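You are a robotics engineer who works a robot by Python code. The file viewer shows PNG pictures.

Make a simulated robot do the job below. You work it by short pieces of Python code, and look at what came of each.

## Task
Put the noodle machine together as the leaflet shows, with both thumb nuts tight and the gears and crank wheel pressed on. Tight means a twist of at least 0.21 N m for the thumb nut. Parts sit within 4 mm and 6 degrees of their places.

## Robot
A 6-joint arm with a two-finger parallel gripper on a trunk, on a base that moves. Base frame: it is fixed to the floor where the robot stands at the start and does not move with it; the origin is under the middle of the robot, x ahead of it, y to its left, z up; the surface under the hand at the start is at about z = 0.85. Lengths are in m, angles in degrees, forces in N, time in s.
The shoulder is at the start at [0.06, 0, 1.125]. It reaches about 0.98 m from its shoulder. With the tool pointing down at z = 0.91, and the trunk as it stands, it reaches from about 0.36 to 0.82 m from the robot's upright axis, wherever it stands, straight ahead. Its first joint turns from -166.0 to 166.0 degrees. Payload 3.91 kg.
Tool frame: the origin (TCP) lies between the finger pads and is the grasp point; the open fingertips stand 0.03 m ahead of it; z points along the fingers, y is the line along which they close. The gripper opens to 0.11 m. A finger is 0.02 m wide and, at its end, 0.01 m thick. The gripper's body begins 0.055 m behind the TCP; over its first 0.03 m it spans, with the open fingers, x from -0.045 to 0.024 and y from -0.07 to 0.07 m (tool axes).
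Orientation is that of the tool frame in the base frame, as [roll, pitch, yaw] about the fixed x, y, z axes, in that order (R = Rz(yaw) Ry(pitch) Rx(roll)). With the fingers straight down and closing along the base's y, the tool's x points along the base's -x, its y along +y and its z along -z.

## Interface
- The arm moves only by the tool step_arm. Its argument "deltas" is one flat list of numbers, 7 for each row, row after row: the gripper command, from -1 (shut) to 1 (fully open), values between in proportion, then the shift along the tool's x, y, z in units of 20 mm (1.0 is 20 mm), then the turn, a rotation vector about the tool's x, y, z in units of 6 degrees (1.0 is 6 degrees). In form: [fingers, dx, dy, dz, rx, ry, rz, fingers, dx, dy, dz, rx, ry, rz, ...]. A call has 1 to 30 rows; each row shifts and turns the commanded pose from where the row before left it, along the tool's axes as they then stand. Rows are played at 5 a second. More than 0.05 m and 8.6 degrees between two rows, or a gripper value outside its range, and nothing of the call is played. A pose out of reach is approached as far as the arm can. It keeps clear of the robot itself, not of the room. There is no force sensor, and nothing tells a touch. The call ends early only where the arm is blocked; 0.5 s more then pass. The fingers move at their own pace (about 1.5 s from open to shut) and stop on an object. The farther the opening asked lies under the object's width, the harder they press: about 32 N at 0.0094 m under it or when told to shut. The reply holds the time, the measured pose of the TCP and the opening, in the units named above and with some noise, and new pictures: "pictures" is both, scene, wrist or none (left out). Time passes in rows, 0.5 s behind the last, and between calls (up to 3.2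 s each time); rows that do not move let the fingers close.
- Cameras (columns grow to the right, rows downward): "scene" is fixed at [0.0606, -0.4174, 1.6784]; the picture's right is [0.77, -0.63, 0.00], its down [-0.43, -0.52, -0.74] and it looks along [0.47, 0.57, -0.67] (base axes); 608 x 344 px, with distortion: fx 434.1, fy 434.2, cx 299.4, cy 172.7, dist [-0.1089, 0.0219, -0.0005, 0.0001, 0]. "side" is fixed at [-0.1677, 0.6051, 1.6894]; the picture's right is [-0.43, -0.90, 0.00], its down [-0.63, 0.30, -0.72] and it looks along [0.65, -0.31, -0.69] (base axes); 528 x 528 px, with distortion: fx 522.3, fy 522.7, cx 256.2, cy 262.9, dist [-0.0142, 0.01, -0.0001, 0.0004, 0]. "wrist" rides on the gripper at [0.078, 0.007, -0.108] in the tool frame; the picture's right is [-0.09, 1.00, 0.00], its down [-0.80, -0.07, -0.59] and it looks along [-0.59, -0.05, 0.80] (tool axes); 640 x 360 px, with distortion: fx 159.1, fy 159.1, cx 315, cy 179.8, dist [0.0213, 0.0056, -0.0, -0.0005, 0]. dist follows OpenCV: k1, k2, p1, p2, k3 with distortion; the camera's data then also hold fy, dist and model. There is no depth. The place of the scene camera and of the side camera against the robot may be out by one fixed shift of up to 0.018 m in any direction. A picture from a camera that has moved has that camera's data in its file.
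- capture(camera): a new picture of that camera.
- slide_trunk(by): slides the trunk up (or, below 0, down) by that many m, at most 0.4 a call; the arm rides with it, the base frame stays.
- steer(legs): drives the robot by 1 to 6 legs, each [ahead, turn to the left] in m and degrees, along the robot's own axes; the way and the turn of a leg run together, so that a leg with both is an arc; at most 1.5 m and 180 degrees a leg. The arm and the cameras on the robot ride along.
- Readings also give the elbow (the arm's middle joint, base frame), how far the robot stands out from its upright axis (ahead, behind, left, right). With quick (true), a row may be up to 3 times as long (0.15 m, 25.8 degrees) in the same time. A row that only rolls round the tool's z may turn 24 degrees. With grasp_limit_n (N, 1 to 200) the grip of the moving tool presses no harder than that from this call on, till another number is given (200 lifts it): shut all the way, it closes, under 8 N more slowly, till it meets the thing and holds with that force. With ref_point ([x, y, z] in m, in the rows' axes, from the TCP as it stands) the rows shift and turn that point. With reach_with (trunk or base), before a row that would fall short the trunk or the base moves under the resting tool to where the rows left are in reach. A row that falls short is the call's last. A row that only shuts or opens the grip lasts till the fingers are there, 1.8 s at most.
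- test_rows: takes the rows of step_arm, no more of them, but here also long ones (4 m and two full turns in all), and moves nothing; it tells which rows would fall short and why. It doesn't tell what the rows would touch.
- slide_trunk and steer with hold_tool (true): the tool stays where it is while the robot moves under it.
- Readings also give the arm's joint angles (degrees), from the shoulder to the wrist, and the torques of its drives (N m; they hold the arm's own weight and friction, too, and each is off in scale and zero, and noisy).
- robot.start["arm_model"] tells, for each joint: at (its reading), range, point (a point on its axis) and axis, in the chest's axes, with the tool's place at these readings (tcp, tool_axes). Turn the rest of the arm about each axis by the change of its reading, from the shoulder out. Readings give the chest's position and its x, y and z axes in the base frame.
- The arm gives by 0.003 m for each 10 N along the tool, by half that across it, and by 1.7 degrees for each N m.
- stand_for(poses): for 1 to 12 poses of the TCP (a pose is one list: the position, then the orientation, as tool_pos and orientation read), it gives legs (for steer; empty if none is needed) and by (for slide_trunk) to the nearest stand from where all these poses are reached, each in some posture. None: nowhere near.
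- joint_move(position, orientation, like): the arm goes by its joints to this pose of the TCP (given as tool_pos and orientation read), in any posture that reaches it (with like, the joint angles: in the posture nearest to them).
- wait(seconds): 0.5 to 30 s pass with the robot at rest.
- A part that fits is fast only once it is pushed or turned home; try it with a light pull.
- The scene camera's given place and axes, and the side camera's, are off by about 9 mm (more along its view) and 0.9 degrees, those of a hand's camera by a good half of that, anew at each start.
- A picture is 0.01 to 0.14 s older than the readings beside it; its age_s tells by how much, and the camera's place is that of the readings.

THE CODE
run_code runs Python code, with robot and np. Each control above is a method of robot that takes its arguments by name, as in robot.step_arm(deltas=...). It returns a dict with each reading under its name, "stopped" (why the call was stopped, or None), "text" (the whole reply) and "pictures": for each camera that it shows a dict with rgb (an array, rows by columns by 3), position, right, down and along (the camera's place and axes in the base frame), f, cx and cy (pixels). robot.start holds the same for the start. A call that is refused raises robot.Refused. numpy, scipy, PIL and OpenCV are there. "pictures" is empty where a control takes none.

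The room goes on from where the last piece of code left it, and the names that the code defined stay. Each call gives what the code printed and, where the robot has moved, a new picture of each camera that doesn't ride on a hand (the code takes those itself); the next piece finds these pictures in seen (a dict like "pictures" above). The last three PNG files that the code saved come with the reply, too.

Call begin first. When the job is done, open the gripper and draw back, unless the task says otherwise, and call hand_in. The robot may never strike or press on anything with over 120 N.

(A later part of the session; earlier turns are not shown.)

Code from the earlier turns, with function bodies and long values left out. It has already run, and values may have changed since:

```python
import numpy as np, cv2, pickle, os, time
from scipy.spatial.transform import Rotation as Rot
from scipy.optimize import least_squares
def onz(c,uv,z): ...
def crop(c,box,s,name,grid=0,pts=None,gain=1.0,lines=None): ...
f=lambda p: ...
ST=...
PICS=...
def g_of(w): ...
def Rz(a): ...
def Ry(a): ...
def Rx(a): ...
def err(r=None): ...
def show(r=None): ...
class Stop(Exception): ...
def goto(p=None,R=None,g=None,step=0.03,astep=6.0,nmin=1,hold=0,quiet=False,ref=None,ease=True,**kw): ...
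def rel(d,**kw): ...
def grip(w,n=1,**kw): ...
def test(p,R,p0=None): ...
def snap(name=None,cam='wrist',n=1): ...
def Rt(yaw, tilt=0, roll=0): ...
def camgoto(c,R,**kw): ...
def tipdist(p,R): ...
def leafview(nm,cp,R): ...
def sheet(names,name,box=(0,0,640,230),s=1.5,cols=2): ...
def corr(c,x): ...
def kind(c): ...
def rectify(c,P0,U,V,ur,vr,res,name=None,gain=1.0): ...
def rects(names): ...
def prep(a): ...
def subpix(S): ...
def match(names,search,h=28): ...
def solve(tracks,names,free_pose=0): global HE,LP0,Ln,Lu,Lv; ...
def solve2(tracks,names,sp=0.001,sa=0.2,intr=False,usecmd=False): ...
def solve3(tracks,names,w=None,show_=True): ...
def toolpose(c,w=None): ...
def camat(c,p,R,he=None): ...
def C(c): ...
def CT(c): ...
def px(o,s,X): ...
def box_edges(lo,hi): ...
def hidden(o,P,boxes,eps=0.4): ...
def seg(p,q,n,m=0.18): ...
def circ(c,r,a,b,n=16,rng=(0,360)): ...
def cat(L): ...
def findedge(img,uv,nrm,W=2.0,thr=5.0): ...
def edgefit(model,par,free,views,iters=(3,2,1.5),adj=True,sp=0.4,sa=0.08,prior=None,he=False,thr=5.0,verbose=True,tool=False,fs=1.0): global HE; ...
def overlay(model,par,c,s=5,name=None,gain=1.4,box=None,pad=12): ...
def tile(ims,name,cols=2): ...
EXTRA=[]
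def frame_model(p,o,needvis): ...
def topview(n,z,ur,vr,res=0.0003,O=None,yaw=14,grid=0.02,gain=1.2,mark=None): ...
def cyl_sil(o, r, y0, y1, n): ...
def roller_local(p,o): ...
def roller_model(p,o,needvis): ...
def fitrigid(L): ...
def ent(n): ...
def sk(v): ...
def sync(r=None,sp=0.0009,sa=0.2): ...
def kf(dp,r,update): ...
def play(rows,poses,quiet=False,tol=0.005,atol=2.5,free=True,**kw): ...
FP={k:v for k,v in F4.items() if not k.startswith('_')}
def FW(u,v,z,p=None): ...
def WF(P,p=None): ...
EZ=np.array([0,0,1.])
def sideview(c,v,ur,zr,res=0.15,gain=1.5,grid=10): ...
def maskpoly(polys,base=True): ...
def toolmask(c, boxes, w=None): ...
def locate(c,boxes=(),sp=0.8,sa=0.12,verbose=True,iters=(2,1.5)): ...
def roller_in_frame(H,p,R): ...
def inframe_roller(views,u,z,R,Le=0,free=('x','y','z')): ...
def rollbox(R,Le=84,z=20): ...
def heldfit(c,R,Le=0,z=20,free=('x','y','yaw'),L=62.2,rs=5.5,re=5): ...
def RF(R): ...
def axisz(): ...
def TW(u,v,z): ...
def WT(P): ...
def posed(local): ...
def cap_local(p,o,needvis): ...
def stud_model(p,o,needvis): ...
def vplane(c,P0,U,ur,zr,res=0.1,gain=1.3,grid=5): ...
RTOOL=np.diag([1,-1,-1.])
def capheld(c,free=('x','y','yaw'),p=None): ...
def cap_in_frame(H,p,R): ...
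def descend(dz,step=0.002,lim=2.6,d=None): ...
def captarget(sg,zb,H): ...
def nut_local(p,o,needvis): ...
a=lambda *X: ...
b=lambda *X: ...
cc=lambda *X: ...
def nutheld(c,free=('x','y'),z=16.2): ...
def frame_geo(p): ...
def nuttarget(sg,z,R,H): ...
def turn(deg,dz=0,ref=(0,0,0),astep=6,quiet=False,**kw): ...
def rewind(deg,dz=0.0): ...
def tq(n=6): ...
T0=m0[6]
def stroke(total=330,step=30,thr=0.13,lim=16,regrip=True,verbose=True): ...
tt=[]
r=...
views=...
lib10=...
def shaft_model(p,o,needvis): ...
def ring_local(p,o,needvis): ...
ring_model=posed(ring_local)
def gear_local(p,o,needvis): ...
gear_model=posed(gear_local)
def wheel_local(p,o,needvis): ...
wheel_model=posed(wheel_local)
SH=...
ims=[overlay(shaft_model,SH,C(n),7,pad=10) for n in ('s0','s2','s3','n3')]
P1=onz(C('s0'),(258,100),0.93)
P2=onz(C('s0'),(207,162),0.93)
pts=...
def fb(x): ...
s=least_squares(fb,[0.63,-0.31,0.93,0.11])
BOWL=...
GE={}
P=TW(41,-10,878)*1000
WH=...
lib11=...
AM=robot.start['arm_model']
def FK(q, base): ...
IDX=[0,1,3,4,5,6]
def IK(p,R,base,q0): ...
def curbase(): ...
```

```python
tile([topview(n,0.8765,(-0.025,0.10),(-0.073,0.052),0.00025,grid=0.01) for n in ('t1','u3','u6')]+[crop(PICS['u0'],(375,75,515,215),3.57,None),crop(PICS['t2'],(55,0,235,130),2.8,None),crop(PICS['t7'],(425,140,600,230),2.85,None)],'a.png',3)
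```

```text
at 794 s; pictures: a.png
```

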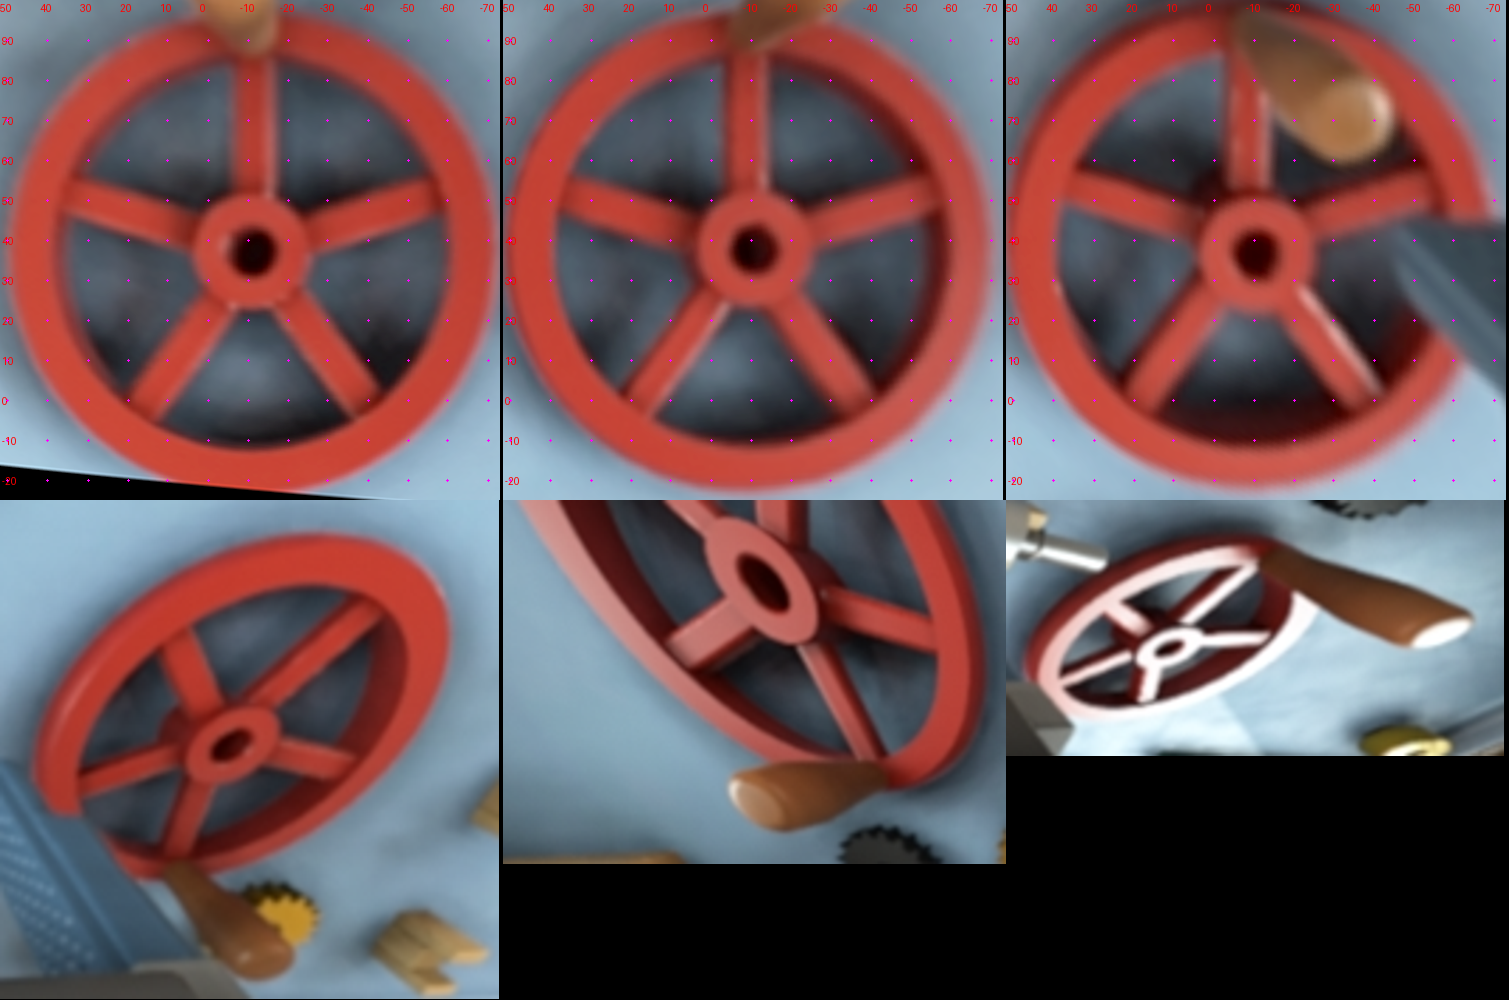

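```python
AL=40
ZF=859.2
def gearpick(q,yaw,al=AL,clear=1.0):
    R=Rt(yaw,-al); corner=np.array([q['x'],q['y'],ZF+clear])/1000
    return corner-R@np.array([-0.010,0,0.0288]),R
def atshaft(u,v,z,al=AL,beta=0,ctool=None):
    R=RF(Ry(-beta)@Rt(90,90-al)); ctool=np.array([-0.003,0,0.02]) if ctool is None else ctool
    return FW(u,v,z)-R@ctool,R
def wheelpick(k,al,r=26):
    yaw=WH['yaw']+72*k; R=Rt(yaw,-al); d=Rz(yaw)@[1,0,0]
    corner=np.array([WH['x'],WH['y'],862])/1000+d*r/1000
    return corner-R@np.array([-0.010,0,0.0288]),R
def bestIK(p,R,base):
    out=[]
    for q5 in (-60,0,60):
        a=np.degrees(np.arctan2(p[1]-base[1],p[0]-base[0]))-base[2]
        for q7 in (-120,0,120):
            q,m=IK(p,R,base,[-a,35,0,85,q5,60,q7])
            if m>-999 and q[5]>0 and q[3]>0: out.append((m,q))
    out.sort(key=lambda t:-t[0]); return (round(out[0][0]),out[0][1].round(0)) if out else None
for base in [curbase(),(0.0,0.0,14,1.1246),(0.045,-0.08,14,1.1246),(0.06,-0.16,14,1.1246)]:
    print('BASE',base)
    print(' black pick',bestIK(*gearpick(GE['k'],53.6),base))
    for y in (131.2,151.2,171.2): print(' gold pick',y,bestIK(*gearpick(GE['g'],y),base))
    for k in (2,3): print(' wheel pick',k,bestIK(*wheelpick(k,30),base))
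    for al,b in ((40,0),(40,15),(30,36),(35,36)): print(' shaft',al,b,bestIK(*atshaft(69,-125,986,al,b),base),bestIK(*atshaft(27,-90,986,al,b),base))
```

```text
BASE (-0.0213, 0.1738, 15.2, 1.1258)
 black pick (20, array([-13.,  72.,   0.,  50., -16.,  95., -21.]))
 gold pick 131.2 (60, array([-28.,  56.,   0.,  87., -53.,  53., -49.]))
 gold pick 151.2 (49, array([-27.,  51.,   0.,  98., -71.,  40., -48.]))
 gold pick 171.2 (40, array([-25.,  48.,   0., 107., -97.,  29., -41.]))
 wheel pick 2 (24, array([-25.,  39.,   0., 123., -85.,  26., -37.]))
 wheel pick 3 (16, array([ -4.,  37.,   0., 131., 132.,  20.,  19.]))
 shaft 40 0 None (4, array([  49.,   72.,    0.,   37.,   30.,  111., -141.]))
 shaft 40 15 None (13, array([  52.,   67.,    0.,   49.,   37.,  102., -156.]))
 shaft 30 36 None (-2, array([  55.,   71.,    0.,   47.,   49.,  108., -174.]))
 shaft 35 36 (1, array([  54.,   87.,    0.,   13.,   54.,  114., -157.])) (-4, array([  55.,   67.,    0.,   54.,   48.,  101., -176.]))
BASE (0.0, 0.0, 14, 1.1246)
 black pick None
 gold pick 131.2 (42, array([-41.,  72.,   0.,  51., -41.,  73., -59.]))
 gold pick 151.2 (54, array([-41.,  64.,   0.,  69., -51.,  55., -63.]))
 gold pick 171.2 (60, array([-39.,  58.,   0.,  82., -65.,  39., -65.]))
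 wheel pick 2 (46, array([-42.,  48.,   0., 101., -53.,  37., -57.]))
 wheel pick 3 (11, array([-27.,  41.,   0., 118., 153.,  10.,  19.]))
 shaft 40 0 (19, array([  37.,   61.,    0.,   60.,   36.,   96., -139.])) (27, array([  37.,   53.,    0.,   77.,   36.,   88., -144.]))
 shaft 40 15 (17, array([  39.,   57.,    0.,   69.,   43.,   87., -155.])) (12, array([  39.,   50.,    0.,   84.,   43.,   82., -160.]))
 shaft 30 36 (-5, array([  42.,   61.,    0.,   70.,   55.,   93., -177.])) (-4, array([ 42.,  54.,   0.,  85.,  55.,  88., 176.]))
 shaft 35 36 (-6, array([  41.,   58.,    0.,   74.,   55.,   87., -178.])) (-3, array([ 42.,  51.,   0.,  88.,  55.,  83., 175.]))
BASE (0.045, -0.08, 14, 1.1246)
 black pick None
 gold pick 131.2 (19, array([-47.,  86.,   0.,  21., -37.,  89., -64.]))
 gold pick 151.2 (47, array([-47.,  71.,   0.,  53., -45.,  65., -66.]))
 gold pick 171.2 (55, array([-47.,  63.,   0.,  70., -56.,  46., -70.]))
 wheel pick 2 (57, array([-50.,  52.,   0.,  90., -45.,  45., -59.]))
 wheel pick 3 (-8, array([ -38.,   43.,    0.,  113., -172.,    6.,   -6.]))
 shaft 40 0 (30, array([  31.,   51.,    0.,   81.,   39.,   84., -142.])) (26, array([  31.,   45.,    0.,   94.,   40.,   79., -146.]))
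 shaft 40 15 (13, array([  33.,   48.,    0.,   88.,   47.,   77., -159.])) (8, array([  33.,   42.,    0.,  100.,   48.,   73., -164.]))
 shaft 30 36 (-4, array([ 37.,  52.,   0.,  89.,  59.,  84., 176.])) (2, array([ 37.,  47.,   0., 102.,  60.,  80., 170.]))
 shaft 35 36 (-3, array([ 37.,  49.,   0.,  93.,  59.,  78., 175.])) (3, array([ 37.,  44.,   0., 105.,  61.,  75., 169.]))
BASE (0.06, -0.16, 14, 1.1246)
 black pick None
 gold pick 131.2 None
 gold pick 151.2 None
 gold pick 171.2 (44, array([-51.,  74.,   0.,  46., -47.,  57., -81.]))
 wheel pick 2 (58, array([-54.,  60.,   0.,  73., -38.,  54., -65.]))
 wheel pick 3 (45, array([-44.,  47.,   0., 102., -75.,   4., -98.]))
 shaft 40 0 (31, array([  25.,   47.,    0.,   89.,   44.,   78., -141.])) (27, array([  23.,   42.,    0.,  101.,   46.,   73., -145.]))
 shaft 40 15 (13, array([  26.,   44.,    0.,   96.,   52.,   71., -159.])) (8, array([  25.,   39.,    0.,  108.,   55.,   67., -164.]))
 shaft 30 36 (-1, array([ 30.,  48.,   0.,  99.,  65.,  78., 173.])) (5, array([ 29.,  44.,   0., 110.,  67.,  75., 167.]))
 shaft 35 36 (0, array([ 29.,  45.,   0., 102.,  66.,  72., 172.])) (6, array([ 29.,  41.,   0., 112.,  69.,  70., 166.]))
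at 794 s; pictures: none, as the robot has not moved
```

```python
goto(FW(30,-60,1130),Rt(40),g=g_of(0.049),astep=7)
goto(TW(130,-60,1120),Rt(53.6),step=0.035)
pk,Rk=gearpick(GE['k'],53.6)
goto(pk-Rk[:,2]*0.05+EZ*0.07,Rk,astep=5,step=0.025)
goto(pk-Rk[:,2]*0.04,step=0.012,hold=2)
c=snap('gk1',n=4); c['mask']=toolmask(c,[])
q=edgefit(gear_model,GE['k'],['x','y','yaw'],[c],adj=False,iters=(1.5,1.2),thr=3); print(WT(np.array([q['x'],q['y'],q['z']])/1000))
overlay(gear_model,q,C(c),6,'a.png',box=(220,80,400,215),gain=1.6);
```

```text
t 796.2 pos [0.6001, -0.04, 1.1299] err mm [-0.4 -0.3  0.2] deg [-0.2 -0.2  0. ] w 0.0493 q [37.2, 33.3, 0.0, 78.7, -0.2, 67.6, -62.2] tau [0.6, -21.12, -0.05, -8.31, 0.13, 0.03, 0.01] 
t 799.3 pos [0.5923, 0.3936, 1.1206] err mm [1.3 0.3 0.6] deg [-0.2 -0.1  0. ] w 0.0493 q [-5.2, 31.2, 0.0, 83.7, -0.3, 65.2, -33.3] tau [0.7, -20.68, -0.03, -7.6, 0.13, -0.15, 0.04] 
t 801.5 pos [0.6158, 0.4568, 0.9978] err mm [ 0.8 -0.4  0.7] deg [-0.1  0.2 -0.3] w 0.0493 q [-14.5, 70.7, 0.0, 35.5, -16.3, 110.6, -24.7] tau [0.03, -28.93, 0.13, -7.31, -0.28, 0.56, 0.03] 
t 803.6 pos [0.6103, 0.4511, 0.92] err mm [-0.6 -0.9  0.6] deg [-0.  -0.  -0.2] w 0.0493 q [-14.3, 74.7, 0.0, 39.3, -15.7, 102.9, -22.5] tau [-0.02, -28.59, -0.01, -7.11, -0.23, 0.49, 0.1] 
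x=589.46(0.15) y=422.59(0.16) yaw=13.58(0.46)
n [44] med px [0.21]
[135.9443 -31.2228 871.0357]
at 804 s; pictures: scene, side, a.png
```

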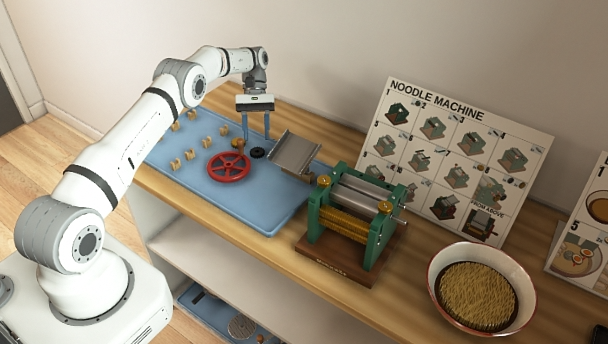

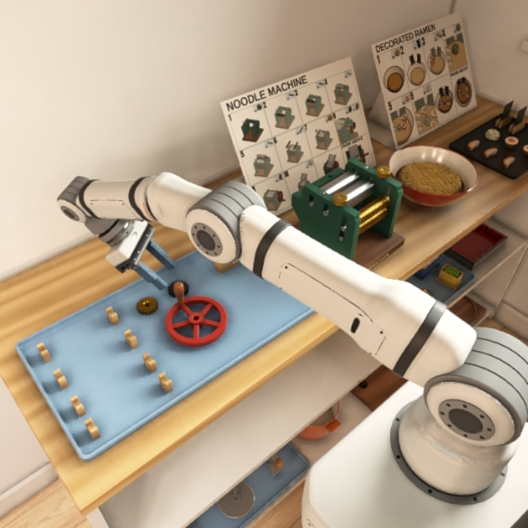

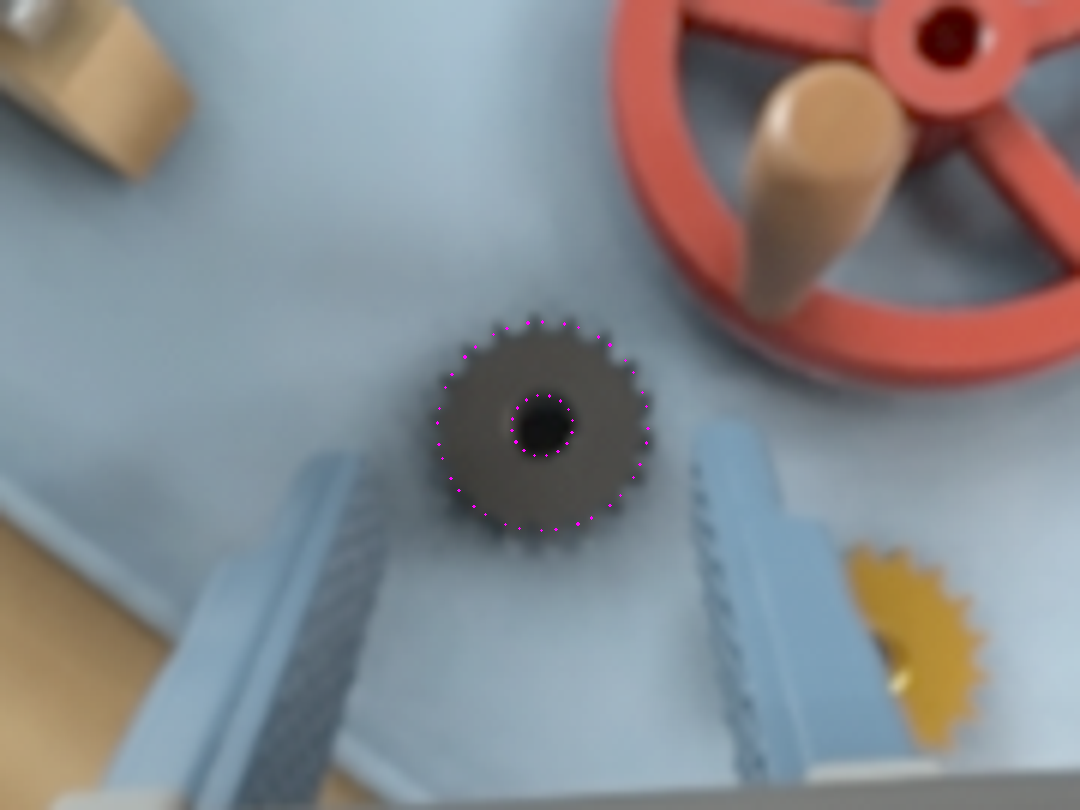

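```python
import time
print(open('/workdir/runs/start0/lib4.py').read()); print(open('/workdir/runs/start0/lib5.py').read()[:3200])
print(AL,GE,WH.keys(),{k:v for k,v in SH.items() if not k.startswith('_')}) if False else None
print('AL',AL,{k:{a:b for a,b in v.items() if not a.startswith('_')} for k,v in GE.items()})
print({a:b for a,b in WH.items() if not a.startswith('_')}); print({a:b for a,b in SH.items() if not a.startswith('_')}); print('RTOOL',RTOOL,'EXTRA',EXTRA)
c=snap('g_pre',n=2); crop(c,(160,40,480,300),4,'a.png',gain=1.5)
cs=snap('sc_pre','scene'); crop(cs,(0,0,608,344),2.5,'b.png',gain=1.2)
cs=snap('sd_pre','side'); crop(cs,(0,0,528,528),2,'c.png',gain=1.2)
```

```text

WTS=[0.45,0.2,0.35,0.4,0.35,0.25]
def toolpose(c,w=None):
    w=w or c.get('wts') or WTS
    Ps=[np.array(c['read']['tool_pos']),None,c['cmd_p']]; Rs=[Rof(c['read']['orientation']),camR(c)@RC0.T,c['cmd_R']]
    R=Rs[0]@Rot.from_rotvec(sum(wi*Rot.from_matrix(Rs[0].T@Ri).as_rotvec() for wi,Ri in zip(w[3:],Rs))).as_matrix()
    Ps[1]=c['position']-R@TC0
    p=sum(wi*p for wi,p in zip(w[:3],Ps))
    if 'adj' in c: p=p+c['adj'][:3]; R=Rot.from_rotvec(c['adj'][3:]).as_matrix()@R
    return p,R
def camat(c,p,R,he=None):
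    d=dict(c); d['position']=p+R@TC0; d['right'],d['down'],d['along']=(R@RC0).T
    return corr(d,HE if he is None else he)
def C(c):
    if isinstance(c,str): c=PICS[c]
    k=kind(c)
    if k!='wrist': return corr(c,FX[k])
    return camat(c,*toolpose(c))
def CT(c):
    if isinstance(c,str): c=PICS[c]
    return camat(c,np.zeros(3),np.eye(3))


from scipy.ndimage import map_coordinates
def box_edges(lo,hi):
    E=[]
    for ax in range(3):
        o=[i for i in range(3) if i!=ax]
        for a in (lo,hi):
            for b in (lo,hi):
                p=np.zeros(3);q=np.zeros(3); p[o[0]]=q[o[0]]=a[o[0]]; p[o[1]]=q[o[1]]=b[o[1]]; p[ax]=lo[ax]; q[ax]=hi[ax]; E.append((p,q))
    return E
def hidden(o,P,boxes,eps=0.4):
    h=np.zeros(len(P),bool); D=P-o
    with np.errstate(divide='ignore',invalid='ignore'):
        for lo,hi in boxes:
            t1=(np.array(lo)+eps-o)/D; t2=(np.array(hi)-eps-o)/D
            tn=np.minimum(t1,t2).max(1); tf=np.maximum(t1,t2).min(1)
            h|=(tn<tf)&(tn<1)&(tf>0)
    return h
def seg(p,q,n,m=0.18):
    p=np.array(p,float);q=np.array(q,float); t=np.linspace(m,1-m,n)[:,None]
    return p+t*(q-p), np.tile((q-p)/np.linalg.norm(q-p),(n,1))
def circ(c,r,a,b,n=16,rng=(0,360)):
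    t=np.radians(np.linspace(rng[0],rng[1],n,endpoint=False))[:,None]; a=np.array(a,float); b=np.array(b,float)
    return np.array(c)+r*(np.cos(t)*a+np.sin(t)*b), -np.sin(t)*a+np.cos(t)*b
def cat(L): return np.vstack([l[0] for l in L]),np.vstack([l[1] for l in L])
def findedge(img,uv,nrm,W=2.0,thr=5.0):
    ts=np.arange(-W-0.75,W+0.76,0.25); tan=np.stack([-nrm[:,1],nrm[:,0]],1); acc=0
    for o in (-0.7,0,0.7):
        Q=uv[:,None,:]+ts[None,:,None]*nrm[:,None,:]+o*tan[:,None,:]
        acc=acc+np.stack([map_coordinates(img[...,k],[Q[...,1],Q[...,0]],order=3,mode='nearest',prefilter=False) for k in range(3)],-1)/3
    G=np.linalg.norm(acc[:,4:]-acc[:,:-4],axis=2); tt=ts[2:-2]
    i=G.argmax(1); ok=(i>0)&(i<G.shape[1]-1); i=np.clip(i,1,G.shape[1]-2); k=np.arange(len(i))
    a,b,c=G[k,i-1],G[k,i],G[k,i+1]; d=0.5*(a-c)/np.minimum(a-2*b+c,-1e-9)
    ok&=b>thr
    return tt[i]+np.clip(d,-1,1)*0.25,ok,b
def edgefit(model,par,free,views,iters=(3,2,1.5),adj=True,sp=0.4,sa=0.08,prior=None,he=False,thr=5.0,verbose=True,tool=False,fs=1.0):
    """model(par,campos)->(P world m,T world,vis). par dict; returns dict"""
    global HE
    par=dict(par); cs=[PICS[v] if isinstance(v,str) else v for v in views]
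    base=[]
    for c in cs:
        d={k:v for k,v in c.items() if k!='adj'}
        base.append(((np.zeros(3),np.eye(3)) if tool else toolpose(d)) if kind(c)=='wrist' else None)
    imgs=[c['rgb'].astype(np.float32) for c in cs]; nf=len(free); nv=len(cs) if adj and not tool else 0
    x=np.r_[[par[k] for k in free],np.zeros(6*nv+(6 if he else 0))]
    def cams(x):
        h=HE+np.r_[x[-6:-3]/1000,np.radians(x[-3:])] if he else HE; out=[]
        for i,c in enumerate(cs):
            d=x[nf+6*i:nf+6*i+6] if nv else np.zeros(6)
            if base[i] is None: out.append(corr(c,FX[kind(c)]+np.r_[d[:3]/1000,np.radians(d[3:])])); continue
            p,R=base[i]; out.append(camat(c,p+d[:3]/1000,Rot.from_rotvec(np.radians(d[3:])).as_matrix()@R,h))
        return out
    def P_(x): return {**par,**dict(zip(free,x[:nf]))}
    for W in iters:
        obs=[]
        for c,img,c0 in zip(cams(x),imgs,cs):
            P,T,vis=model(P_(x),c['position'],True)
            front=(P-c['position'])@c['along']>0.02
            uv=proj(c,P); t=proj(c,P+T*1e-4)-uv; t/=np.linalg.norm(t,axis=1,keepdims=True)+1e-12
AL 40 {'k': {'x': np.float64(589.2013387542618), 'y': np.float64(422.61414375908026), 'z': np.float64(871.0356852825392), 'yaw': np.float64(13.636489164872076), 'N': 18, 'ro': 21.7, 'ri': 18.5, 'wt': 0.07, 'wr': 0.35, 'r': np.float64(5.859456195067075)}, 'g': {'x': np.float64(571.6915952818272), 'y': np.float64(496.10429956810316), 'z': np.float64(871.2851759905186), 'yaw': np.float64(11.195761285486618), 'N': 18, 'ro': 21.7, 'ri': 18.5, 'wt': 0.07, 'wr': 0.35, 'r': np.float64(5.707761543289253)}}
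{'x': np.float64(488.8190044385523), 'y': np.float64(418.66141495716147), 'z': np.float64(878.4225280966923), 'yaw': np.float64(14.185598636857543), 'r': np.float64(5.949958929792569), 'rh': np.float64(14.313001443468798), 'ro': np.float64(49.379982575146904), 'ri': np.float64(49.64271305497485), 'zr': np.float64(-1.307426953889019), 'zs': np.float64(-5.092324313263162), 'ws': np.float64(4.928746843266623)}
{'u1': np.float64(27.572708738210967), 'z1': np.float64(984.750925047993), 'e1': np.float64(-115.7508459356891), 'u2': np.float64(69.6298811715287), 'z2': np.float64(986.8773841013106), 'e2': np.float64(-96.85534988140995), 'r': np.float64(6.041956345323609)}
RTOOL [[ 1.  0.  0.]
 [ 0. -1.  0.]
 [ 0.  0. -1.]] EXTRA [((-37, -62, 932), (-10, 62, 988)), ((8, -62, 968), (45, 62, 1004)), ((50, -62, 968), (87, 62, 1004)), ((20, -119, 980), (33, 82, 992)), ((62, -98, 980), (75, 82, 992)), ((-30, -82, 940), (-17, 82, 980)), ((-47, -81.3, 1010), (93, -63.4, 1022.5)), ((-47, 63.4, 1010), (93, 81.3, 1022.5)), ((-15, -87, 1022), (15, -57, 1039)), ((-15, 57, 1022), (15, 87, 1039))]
at 804 s; pictures: a.png, b.png, c.png
```

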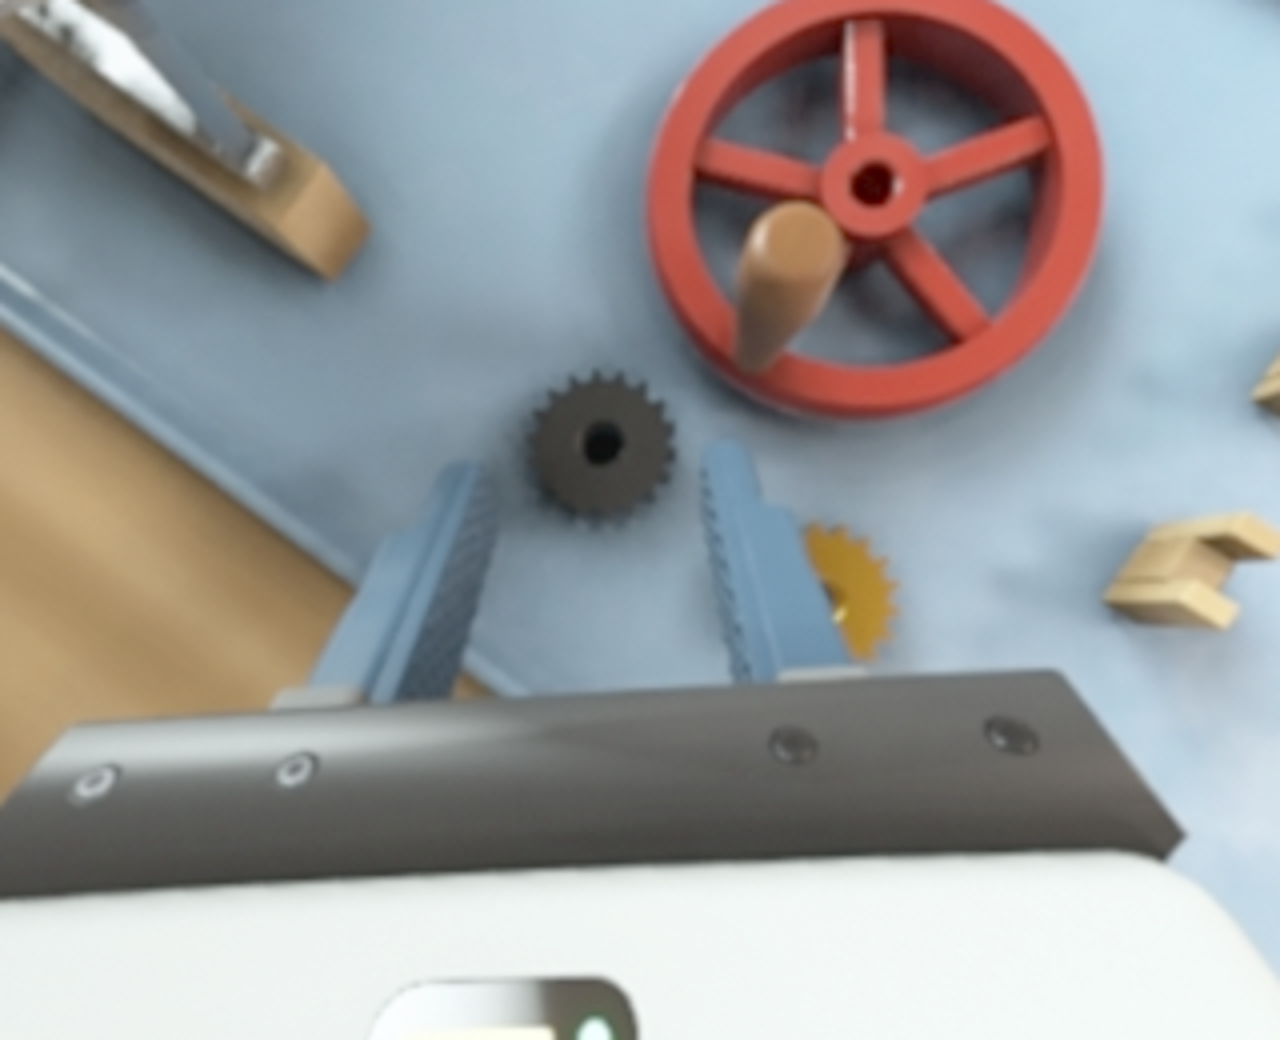

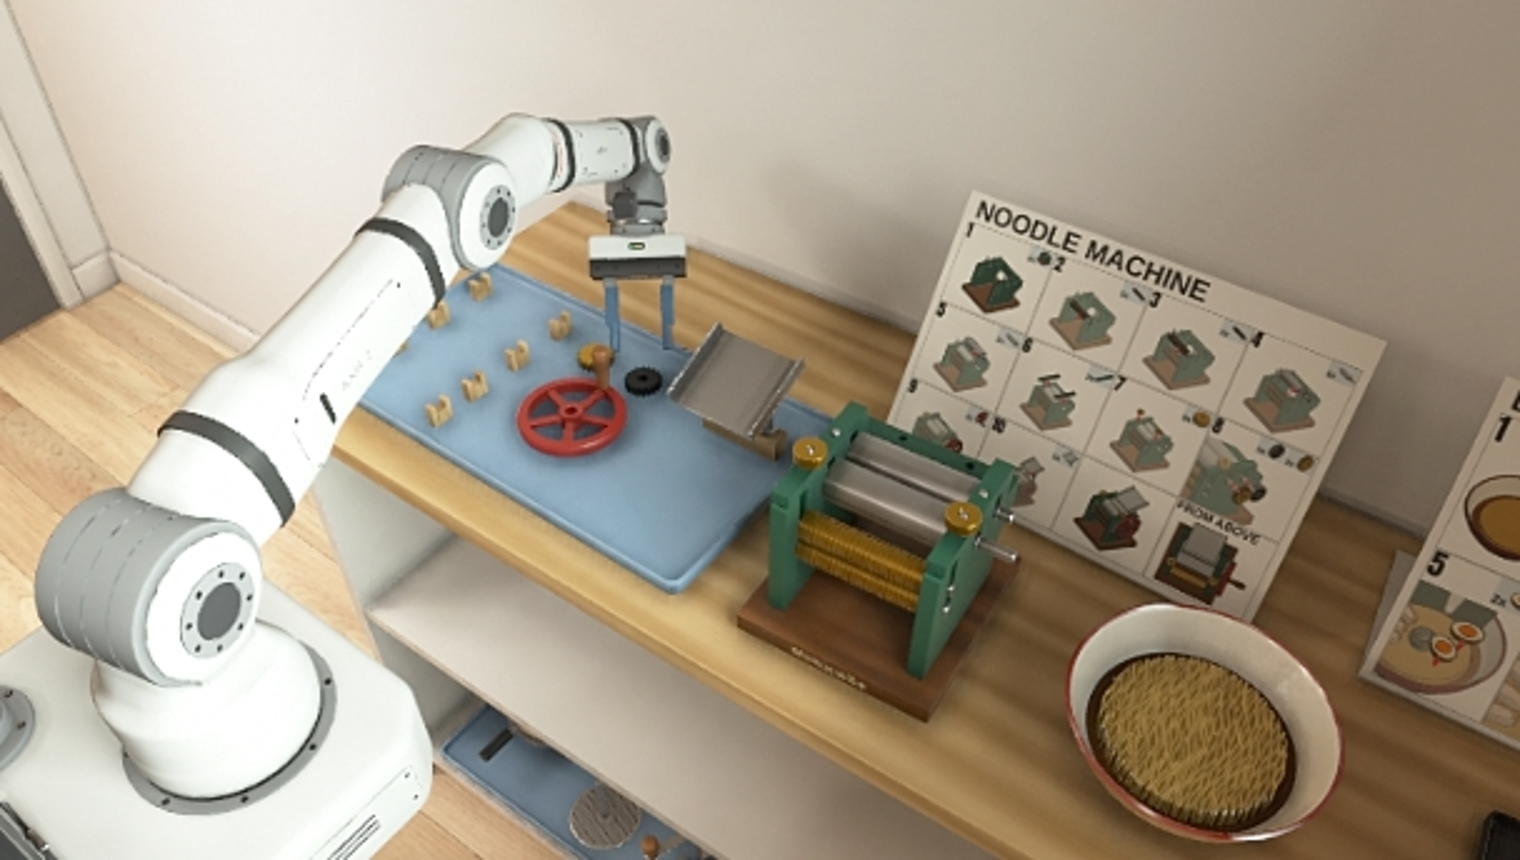

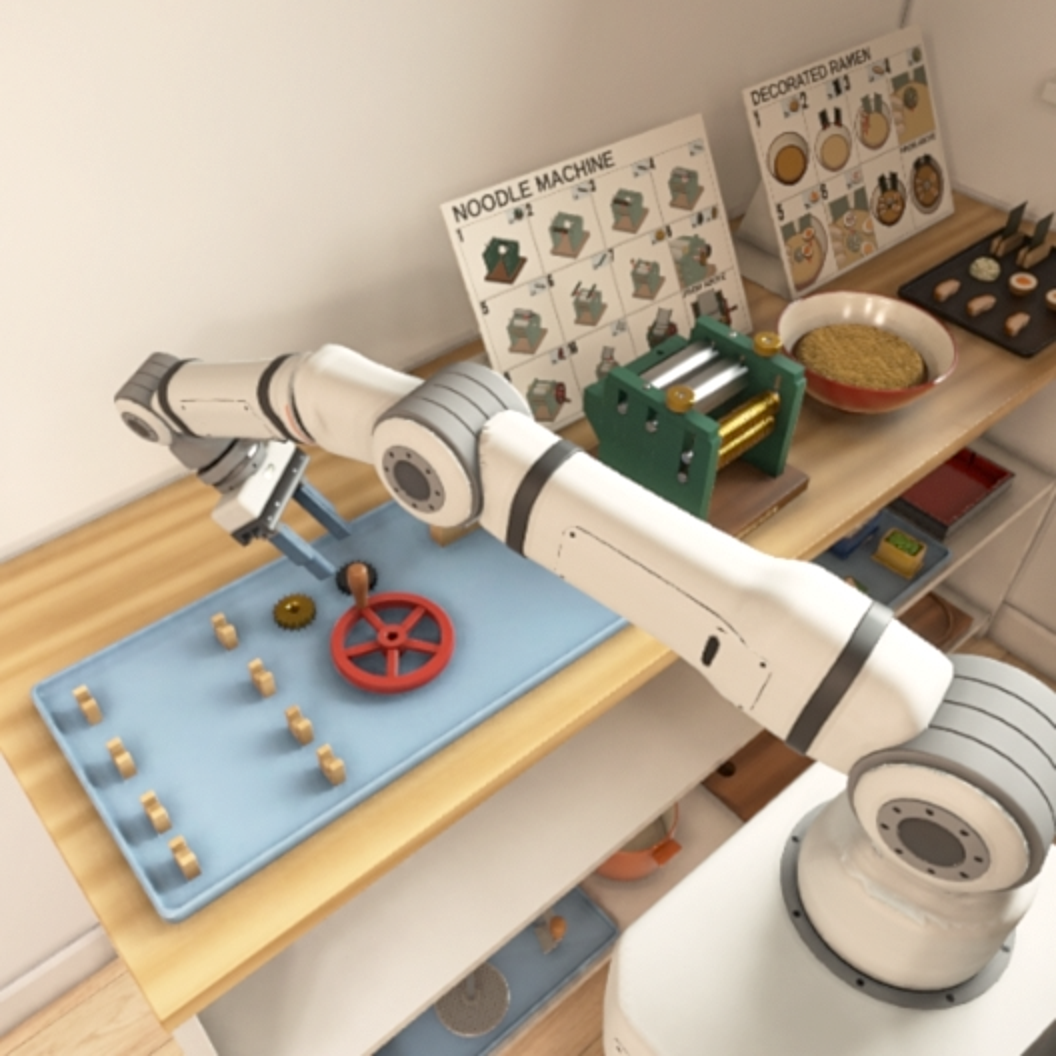

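```python
pk,Rk=gearpick(GE['k'],53.6)
print(pk,ST['p'])
goto(pk-Rk[:,2]*0.012,Rk,step=0.008)
c=snap('gk1',n=2)
F=edgefit(gear_model,GE['k'],['x','y'],['gk1'],adj=False,iters=(2,1.5))
print(F['x']-GE['k']['x'],F['y']-GE['k']['y'])
overlay(gear_model,GE['k'],C(c),6,'a.png',box=(240,90,400,220))
```

```text
[0.5956 0.4313 0.8887] [0.6109 0.452  0.9194]
t 805.0 pos [0.6012, 0.4379, 0.898] err mm [0.8 0.3 0.1] deg [-0.  -0.1 -0.1] w 0.0493 q [-13.7, 72.7, 0.0, 47.3, -15.8, 97.0, -21.4] tau [-0.37, -27.15, -0.07, -7.17, -0.12, 0.55, 0.11] 
x=589.72(0.13) y=423.50(0.14)
n [49] med px [0.22]
0.5169168325627425 0.8891823927373252
at 805 s; pictures: scene, side, a.png
```

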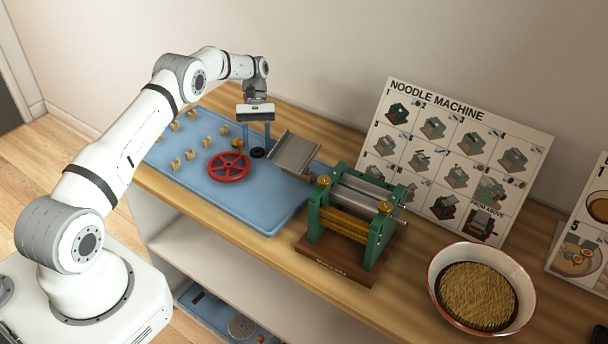

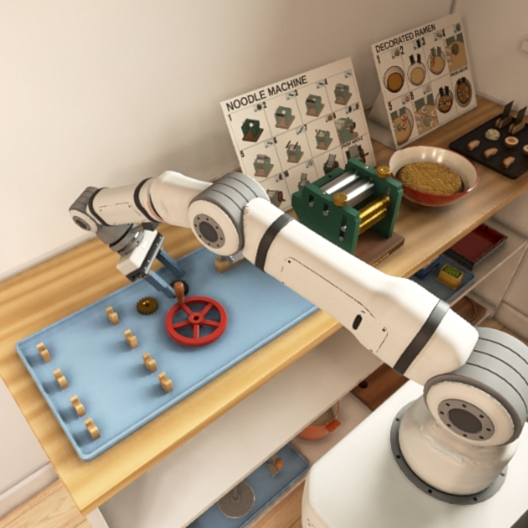

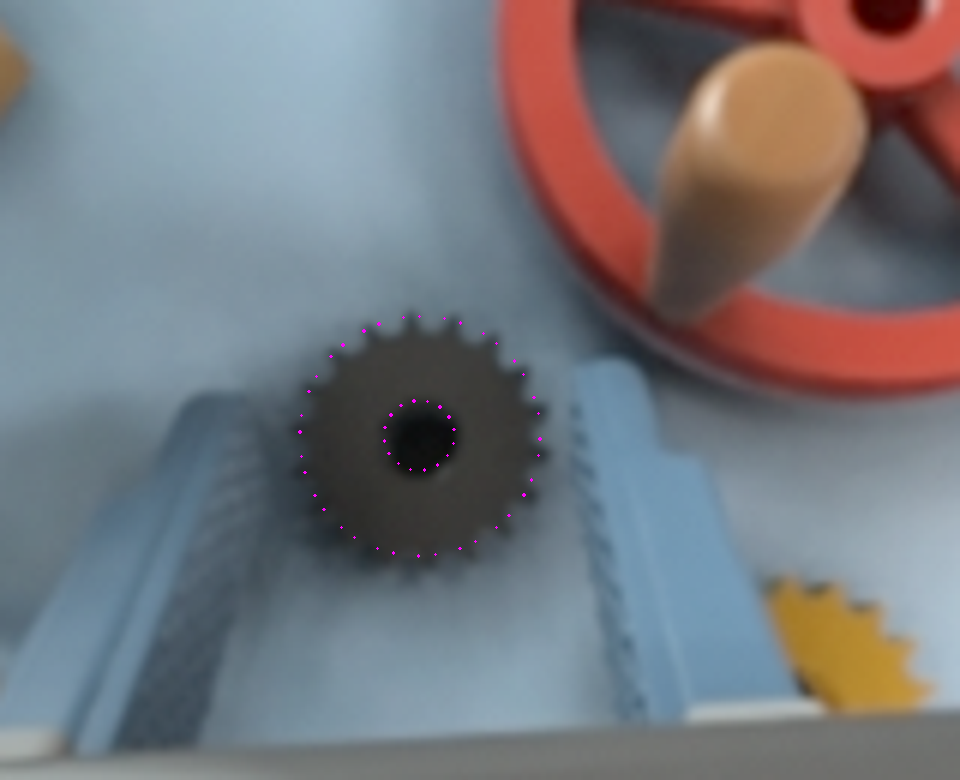

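```python
pk2=pk+np.array([0.0004,0.0006,0])
goto(pk2,Rk,step=0.004,free=False)
c0=snap('gk2',n=2)
grip(0.0,n=2,free=False)
c=snap('gk3',n=3)
tile([crop(c0,(240,90,400,220),5,None,gain=1.4),crop(c,(240,90,400,220),5,None,gain=1.4)],'a.png')
```

```text
t 806.1 pos [0.5963, 0.4319, 0.8889] err mm [ 0.3 -0.   0.2] deg [ 0.   0.  -0.2] w 0.0493 q [-13.5, 72.3, 0.0, 49.8, -15.8, 95.0, -21.0] tau [0.2, -27.36, -0.03, -7.24, -0.19, 0.57, 0.07] 
t 807.3 pos [0.5965, 0.4315, 0.8888] err mm [ 0.5 -0.4  0.1] deg [-0.2  0.1 -0.3] w 0.0392 q [-13.5, 72.3, 0.0, 49.8, -15.9, 95.0, -21.1] tau [0.32, -28.0, 0.22, -7.11, -0.22, 0.66, 0.02]
at 807 s; pictures: scene, side, a.png
```

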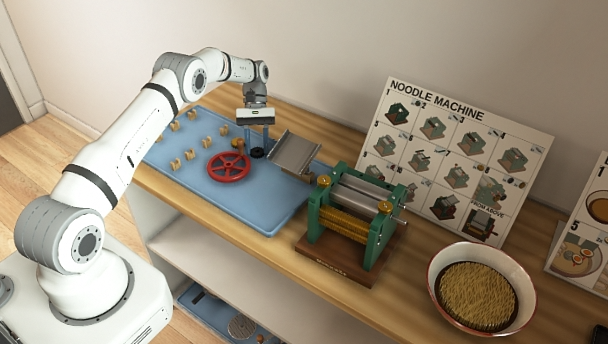

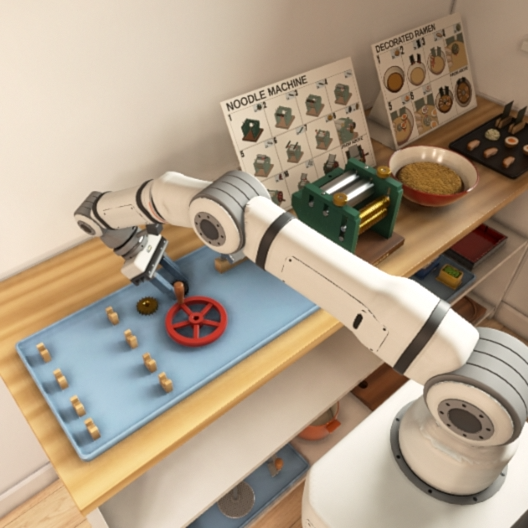

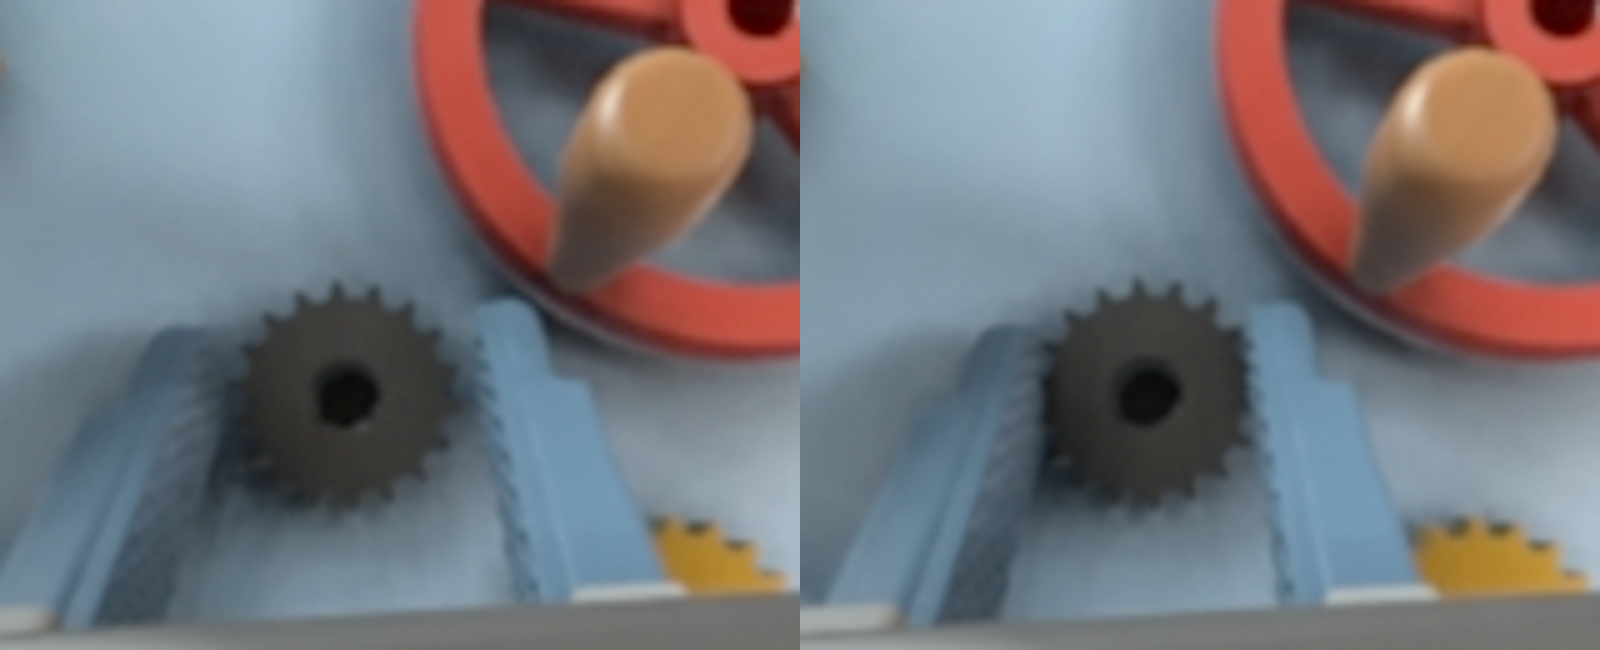

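```python
pg,Rg=toolpose(PICS['gk3'])
# predicted in-hand pose
HK0=dict(GE['k']); cw=np.array([GE['k']['x']+.4,GE['k']['y']+.6,871.2])/1000
ct=Rg.T@(cw-pg)*1000; HK0.update(x=ct[0],y=ct[1],z=ct[2],yaw=0,rx=0,ry=0,R0=Rg.T@Rz(GE['k']['yaw']))
HK0={k:v for k,v in HK0.items() if not k.startswith('_')}
print(ct,HK0['R0'].round(3))
F=edgefit(gear_model,HK0,['x','y','yaw'],['gk3'],tool=True,iters=(2,1.5))
goto(ST['p']+[0,0,0.012],step=0.004,free=False)
goto(ST['p']+np.array([0,0,0.03])-Rk[:,2]*0.06,step=0.015)
c=snap('gk4',n=4)
F2=edgefit(gear_model,HK0,['x','y','yaw'],['gk4'],tool=True,iters=(2,1.5))
tile([overlay(gear_model,F,CT('gk3'),7,None,box=(260,120,360,220)),overlay(gear_model,F2,CT(c),7,None,box=(260,120,360,220))],'a.png')
```

```text
[-3.0007  0.3341 20.3983] [[-0.587 -0.49   0.644]
 [-0.64   0.768  0.   ]
 [-0.495 -0.412 -0.765]]
x=-2.23(0.14) y=-0.12(0.13) yaw=-0.18(0.33)
n [46] med px [0.17]
t 808.4 pos [0.5959, 0.4329, 0.9016] err mm [-0.1  1.   0.9] deg [-0.  -0.  -0.1] w 0.0392 q [-13.5, 71.2, 0.0, 50.1, -15.8, 95.8, -21.2] tau [-0.02, -27.52, 0.15, -6.58, -0.25, 0.66, 0.09] 
t 810.1 pos [0.6188, 0.4629, 0.9769] err mm [-0.1 -0.1  0.2] deg [-0.  -0.  -0.1] w 0.0392 q [-14.7, 73.8, 0.0, 32.2, -16.1, 110.7, -24.5] tau [0.18, -28.28, -0.02, -7.54, -0.32, 0.69, 0.03] 
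x=-2.63(0.13) y=0.03(0.11) yaw=0.05(0.30)
n [52] med px [0.25]
at 810 s; pictures: scene, side, a.png
```

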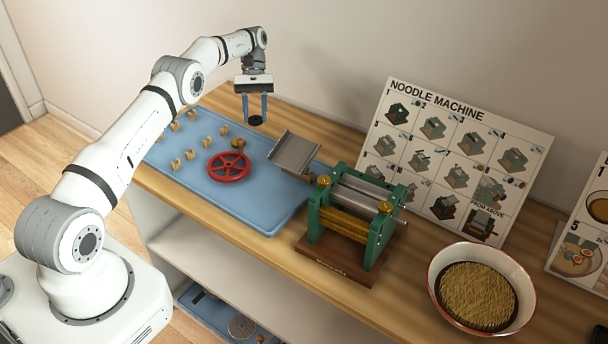

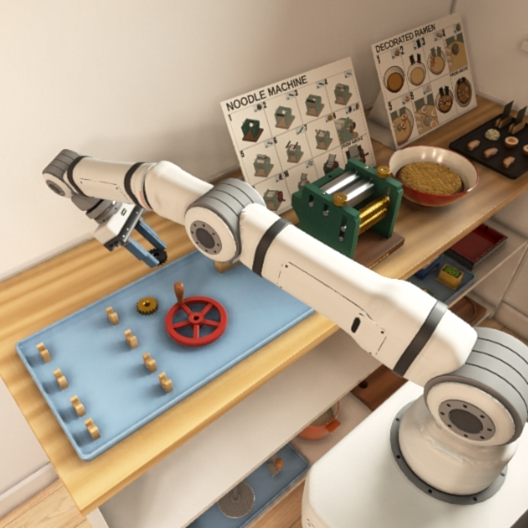

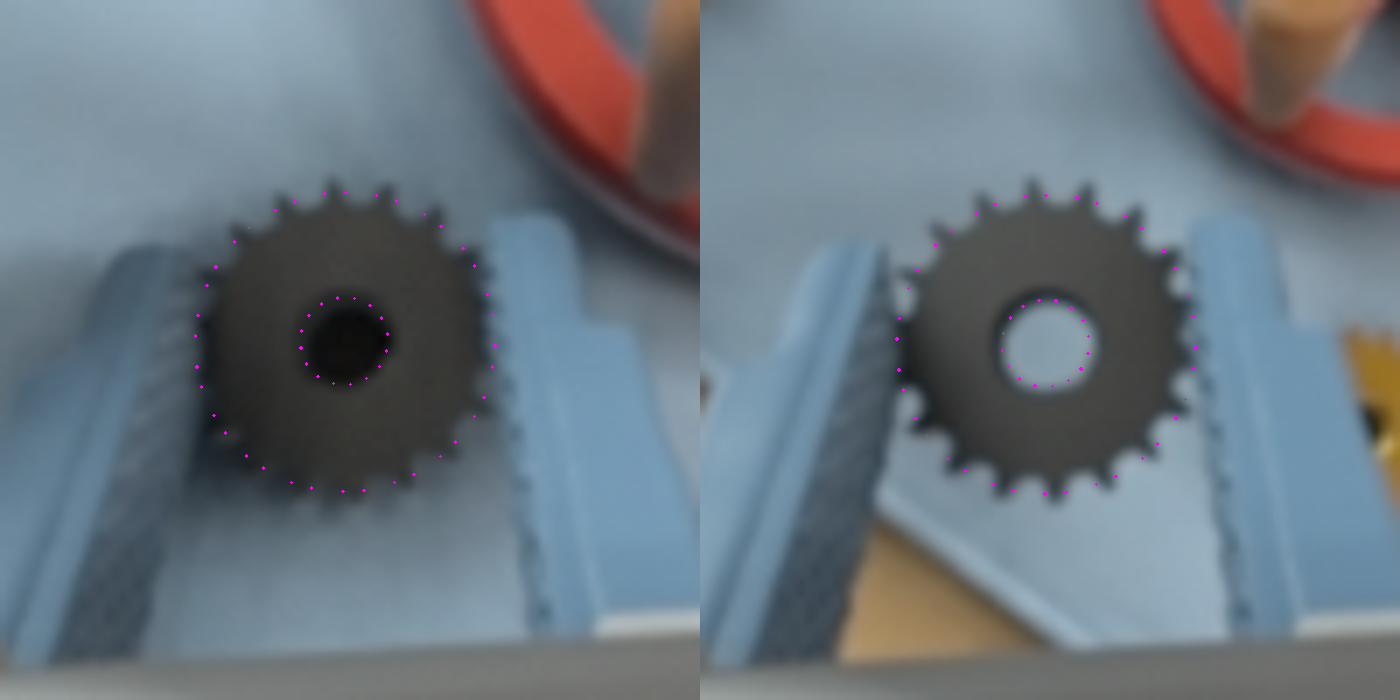

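```python
HK={k:v for k,v in F2.items() if not k.startswith('_')}
b=curbase(); print(b)
goto(ST['p']+np.array([-0.02,-0.02,0.12]),Rt(53.6,-20),step=0.025,astep=5)
pp=np.array([b[0],b[1],0])+Rz(b[2])@[0.47,0.0,1.17]
goto(pp,Rt(70,0),step=0.03,astep=5)
c=snap('gk5',n=2); F3=edgefit(gear_model,HK,['x','y','yaw'],['gk5'],tool=True,iters=(2,1.5))
print(ST['last']['text'])
```

```text
(-0.0213, 0.1738, 15.2, 1.1259)
t 811.8 pos [0.598, 0.444, 1.0968] err mm [-0.8  0.9  0.1] deg [-0.1 -0.1 -0.1] w 0.0392 q [-12.0, 46.3, 0.0, 62.5, -8.9, 89.2, -25.0] tau [-0.27, -23.81, -0.14, -7.87, -0.2, 0.38, 0.1] 
t 814.0 pos [0.4323, 0.2959, 1.1687] err mm [ 0.1 -1.  -1.2] deg [-0.  -0.1 -0. ] w 0.0392 q [0.2, 4.2, 0.0, 114.8, -0.1, 61.0, -55.1] tau [-0.23, -10.86, 0.19, -8.09, -0.02, -0.02, 0.08] 
x=-2.18(0.18) y=0.01(0.15) yaw=0.07(0.41)
n [47] med px [0.48]
t: 814.0
tool_pos: [0.4323, 0.2959, 1.1687]
orientation: [-179.9, 0.0, -110.0]
width: 0.0392
joint angles: [0.2, 4.2, 0.0, 114.8, -0.1, 61.0, -55.1]
joint torques: [-0.23, -10.86, 0.19, -8.09, -0.02, -0.02, 0.08]
elbow: [0.1001, 0.2093, 1.519]
joints allow a turn about the tool's z of: [220.0, -110.0]
trunk travel left (down, up): [-0.55, 0.06]
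robot x, y, heading: [-0.0212, 0.1738, 15.2]
stands out: [0.529, 0.26, 0.263, 0.263]
chest position: [-0.0225, 0.1768, 1.1258]
chest axes: [[0.9661, 0.2582, -0.0001], [-0.2582, 0.9661, 0.0], [0.0001, 0.0, 1.0]]
at 814 s; pictures: scene, side
```

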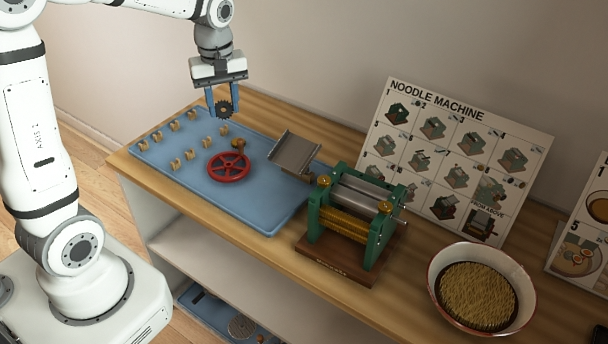

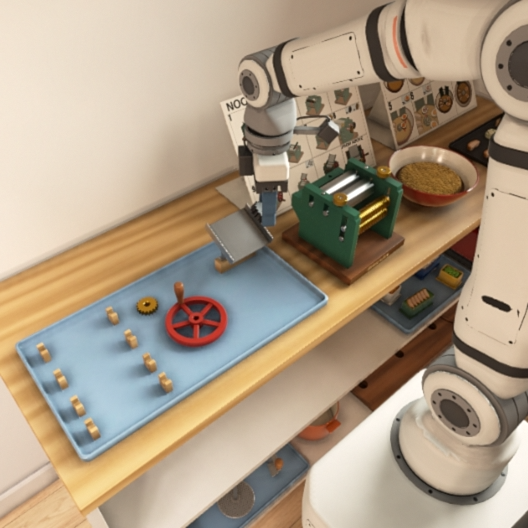

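```python
r=robot.steer(legs=[[0,35],[-0.28,0],[0,-36],[0.20,0]])
print(r['text']); sync(r)
r=grip(0.0,n=1,free=True)
```

```text
t: 821.6
tool_pos: [0.4467, 0.1234, 1.1712]
orientation: [-179.9, 0.0, -111.8]
width: 0.0392
joint angles: [0.1, 4.2, 0.0, 114.7, -0.1, 61.1, -54.8]
joint torques: [0.31, -11.12, -0.18, -7.39, 0.08, -0.19, 0.08]
elbow: [0.1131, 0.0463, 1.5192]
trunk travel left (down, up): [-0.55, 0.06]
robot x, y, heading: [-0.0081, 0.0173, 13.9]
stands out: [0.528, 0.26, 0.263, 0.263]
chest position: [-0.0095, 0.0142, 1.1255]
chest axes: [[0.9722, 0.2344, 0.0004], [-0.2344, 0.9722, -0.0001], [-0.0004, 0.0, 1.0]]
t 821.9 pos [0.447, 0.1234, 1.1709] err mm [ 0.3  0.  -0.3] deg [0. 0. 0.] w 0.0392 q [0.1, 4.2, 0.0, 114.7, -0.1, 61.1, -54.8] tau [0.25, -11.27, 0.31, -7.73, 0.01, -0.12, 0.08]
at 822 s; pictures: scene, side
```

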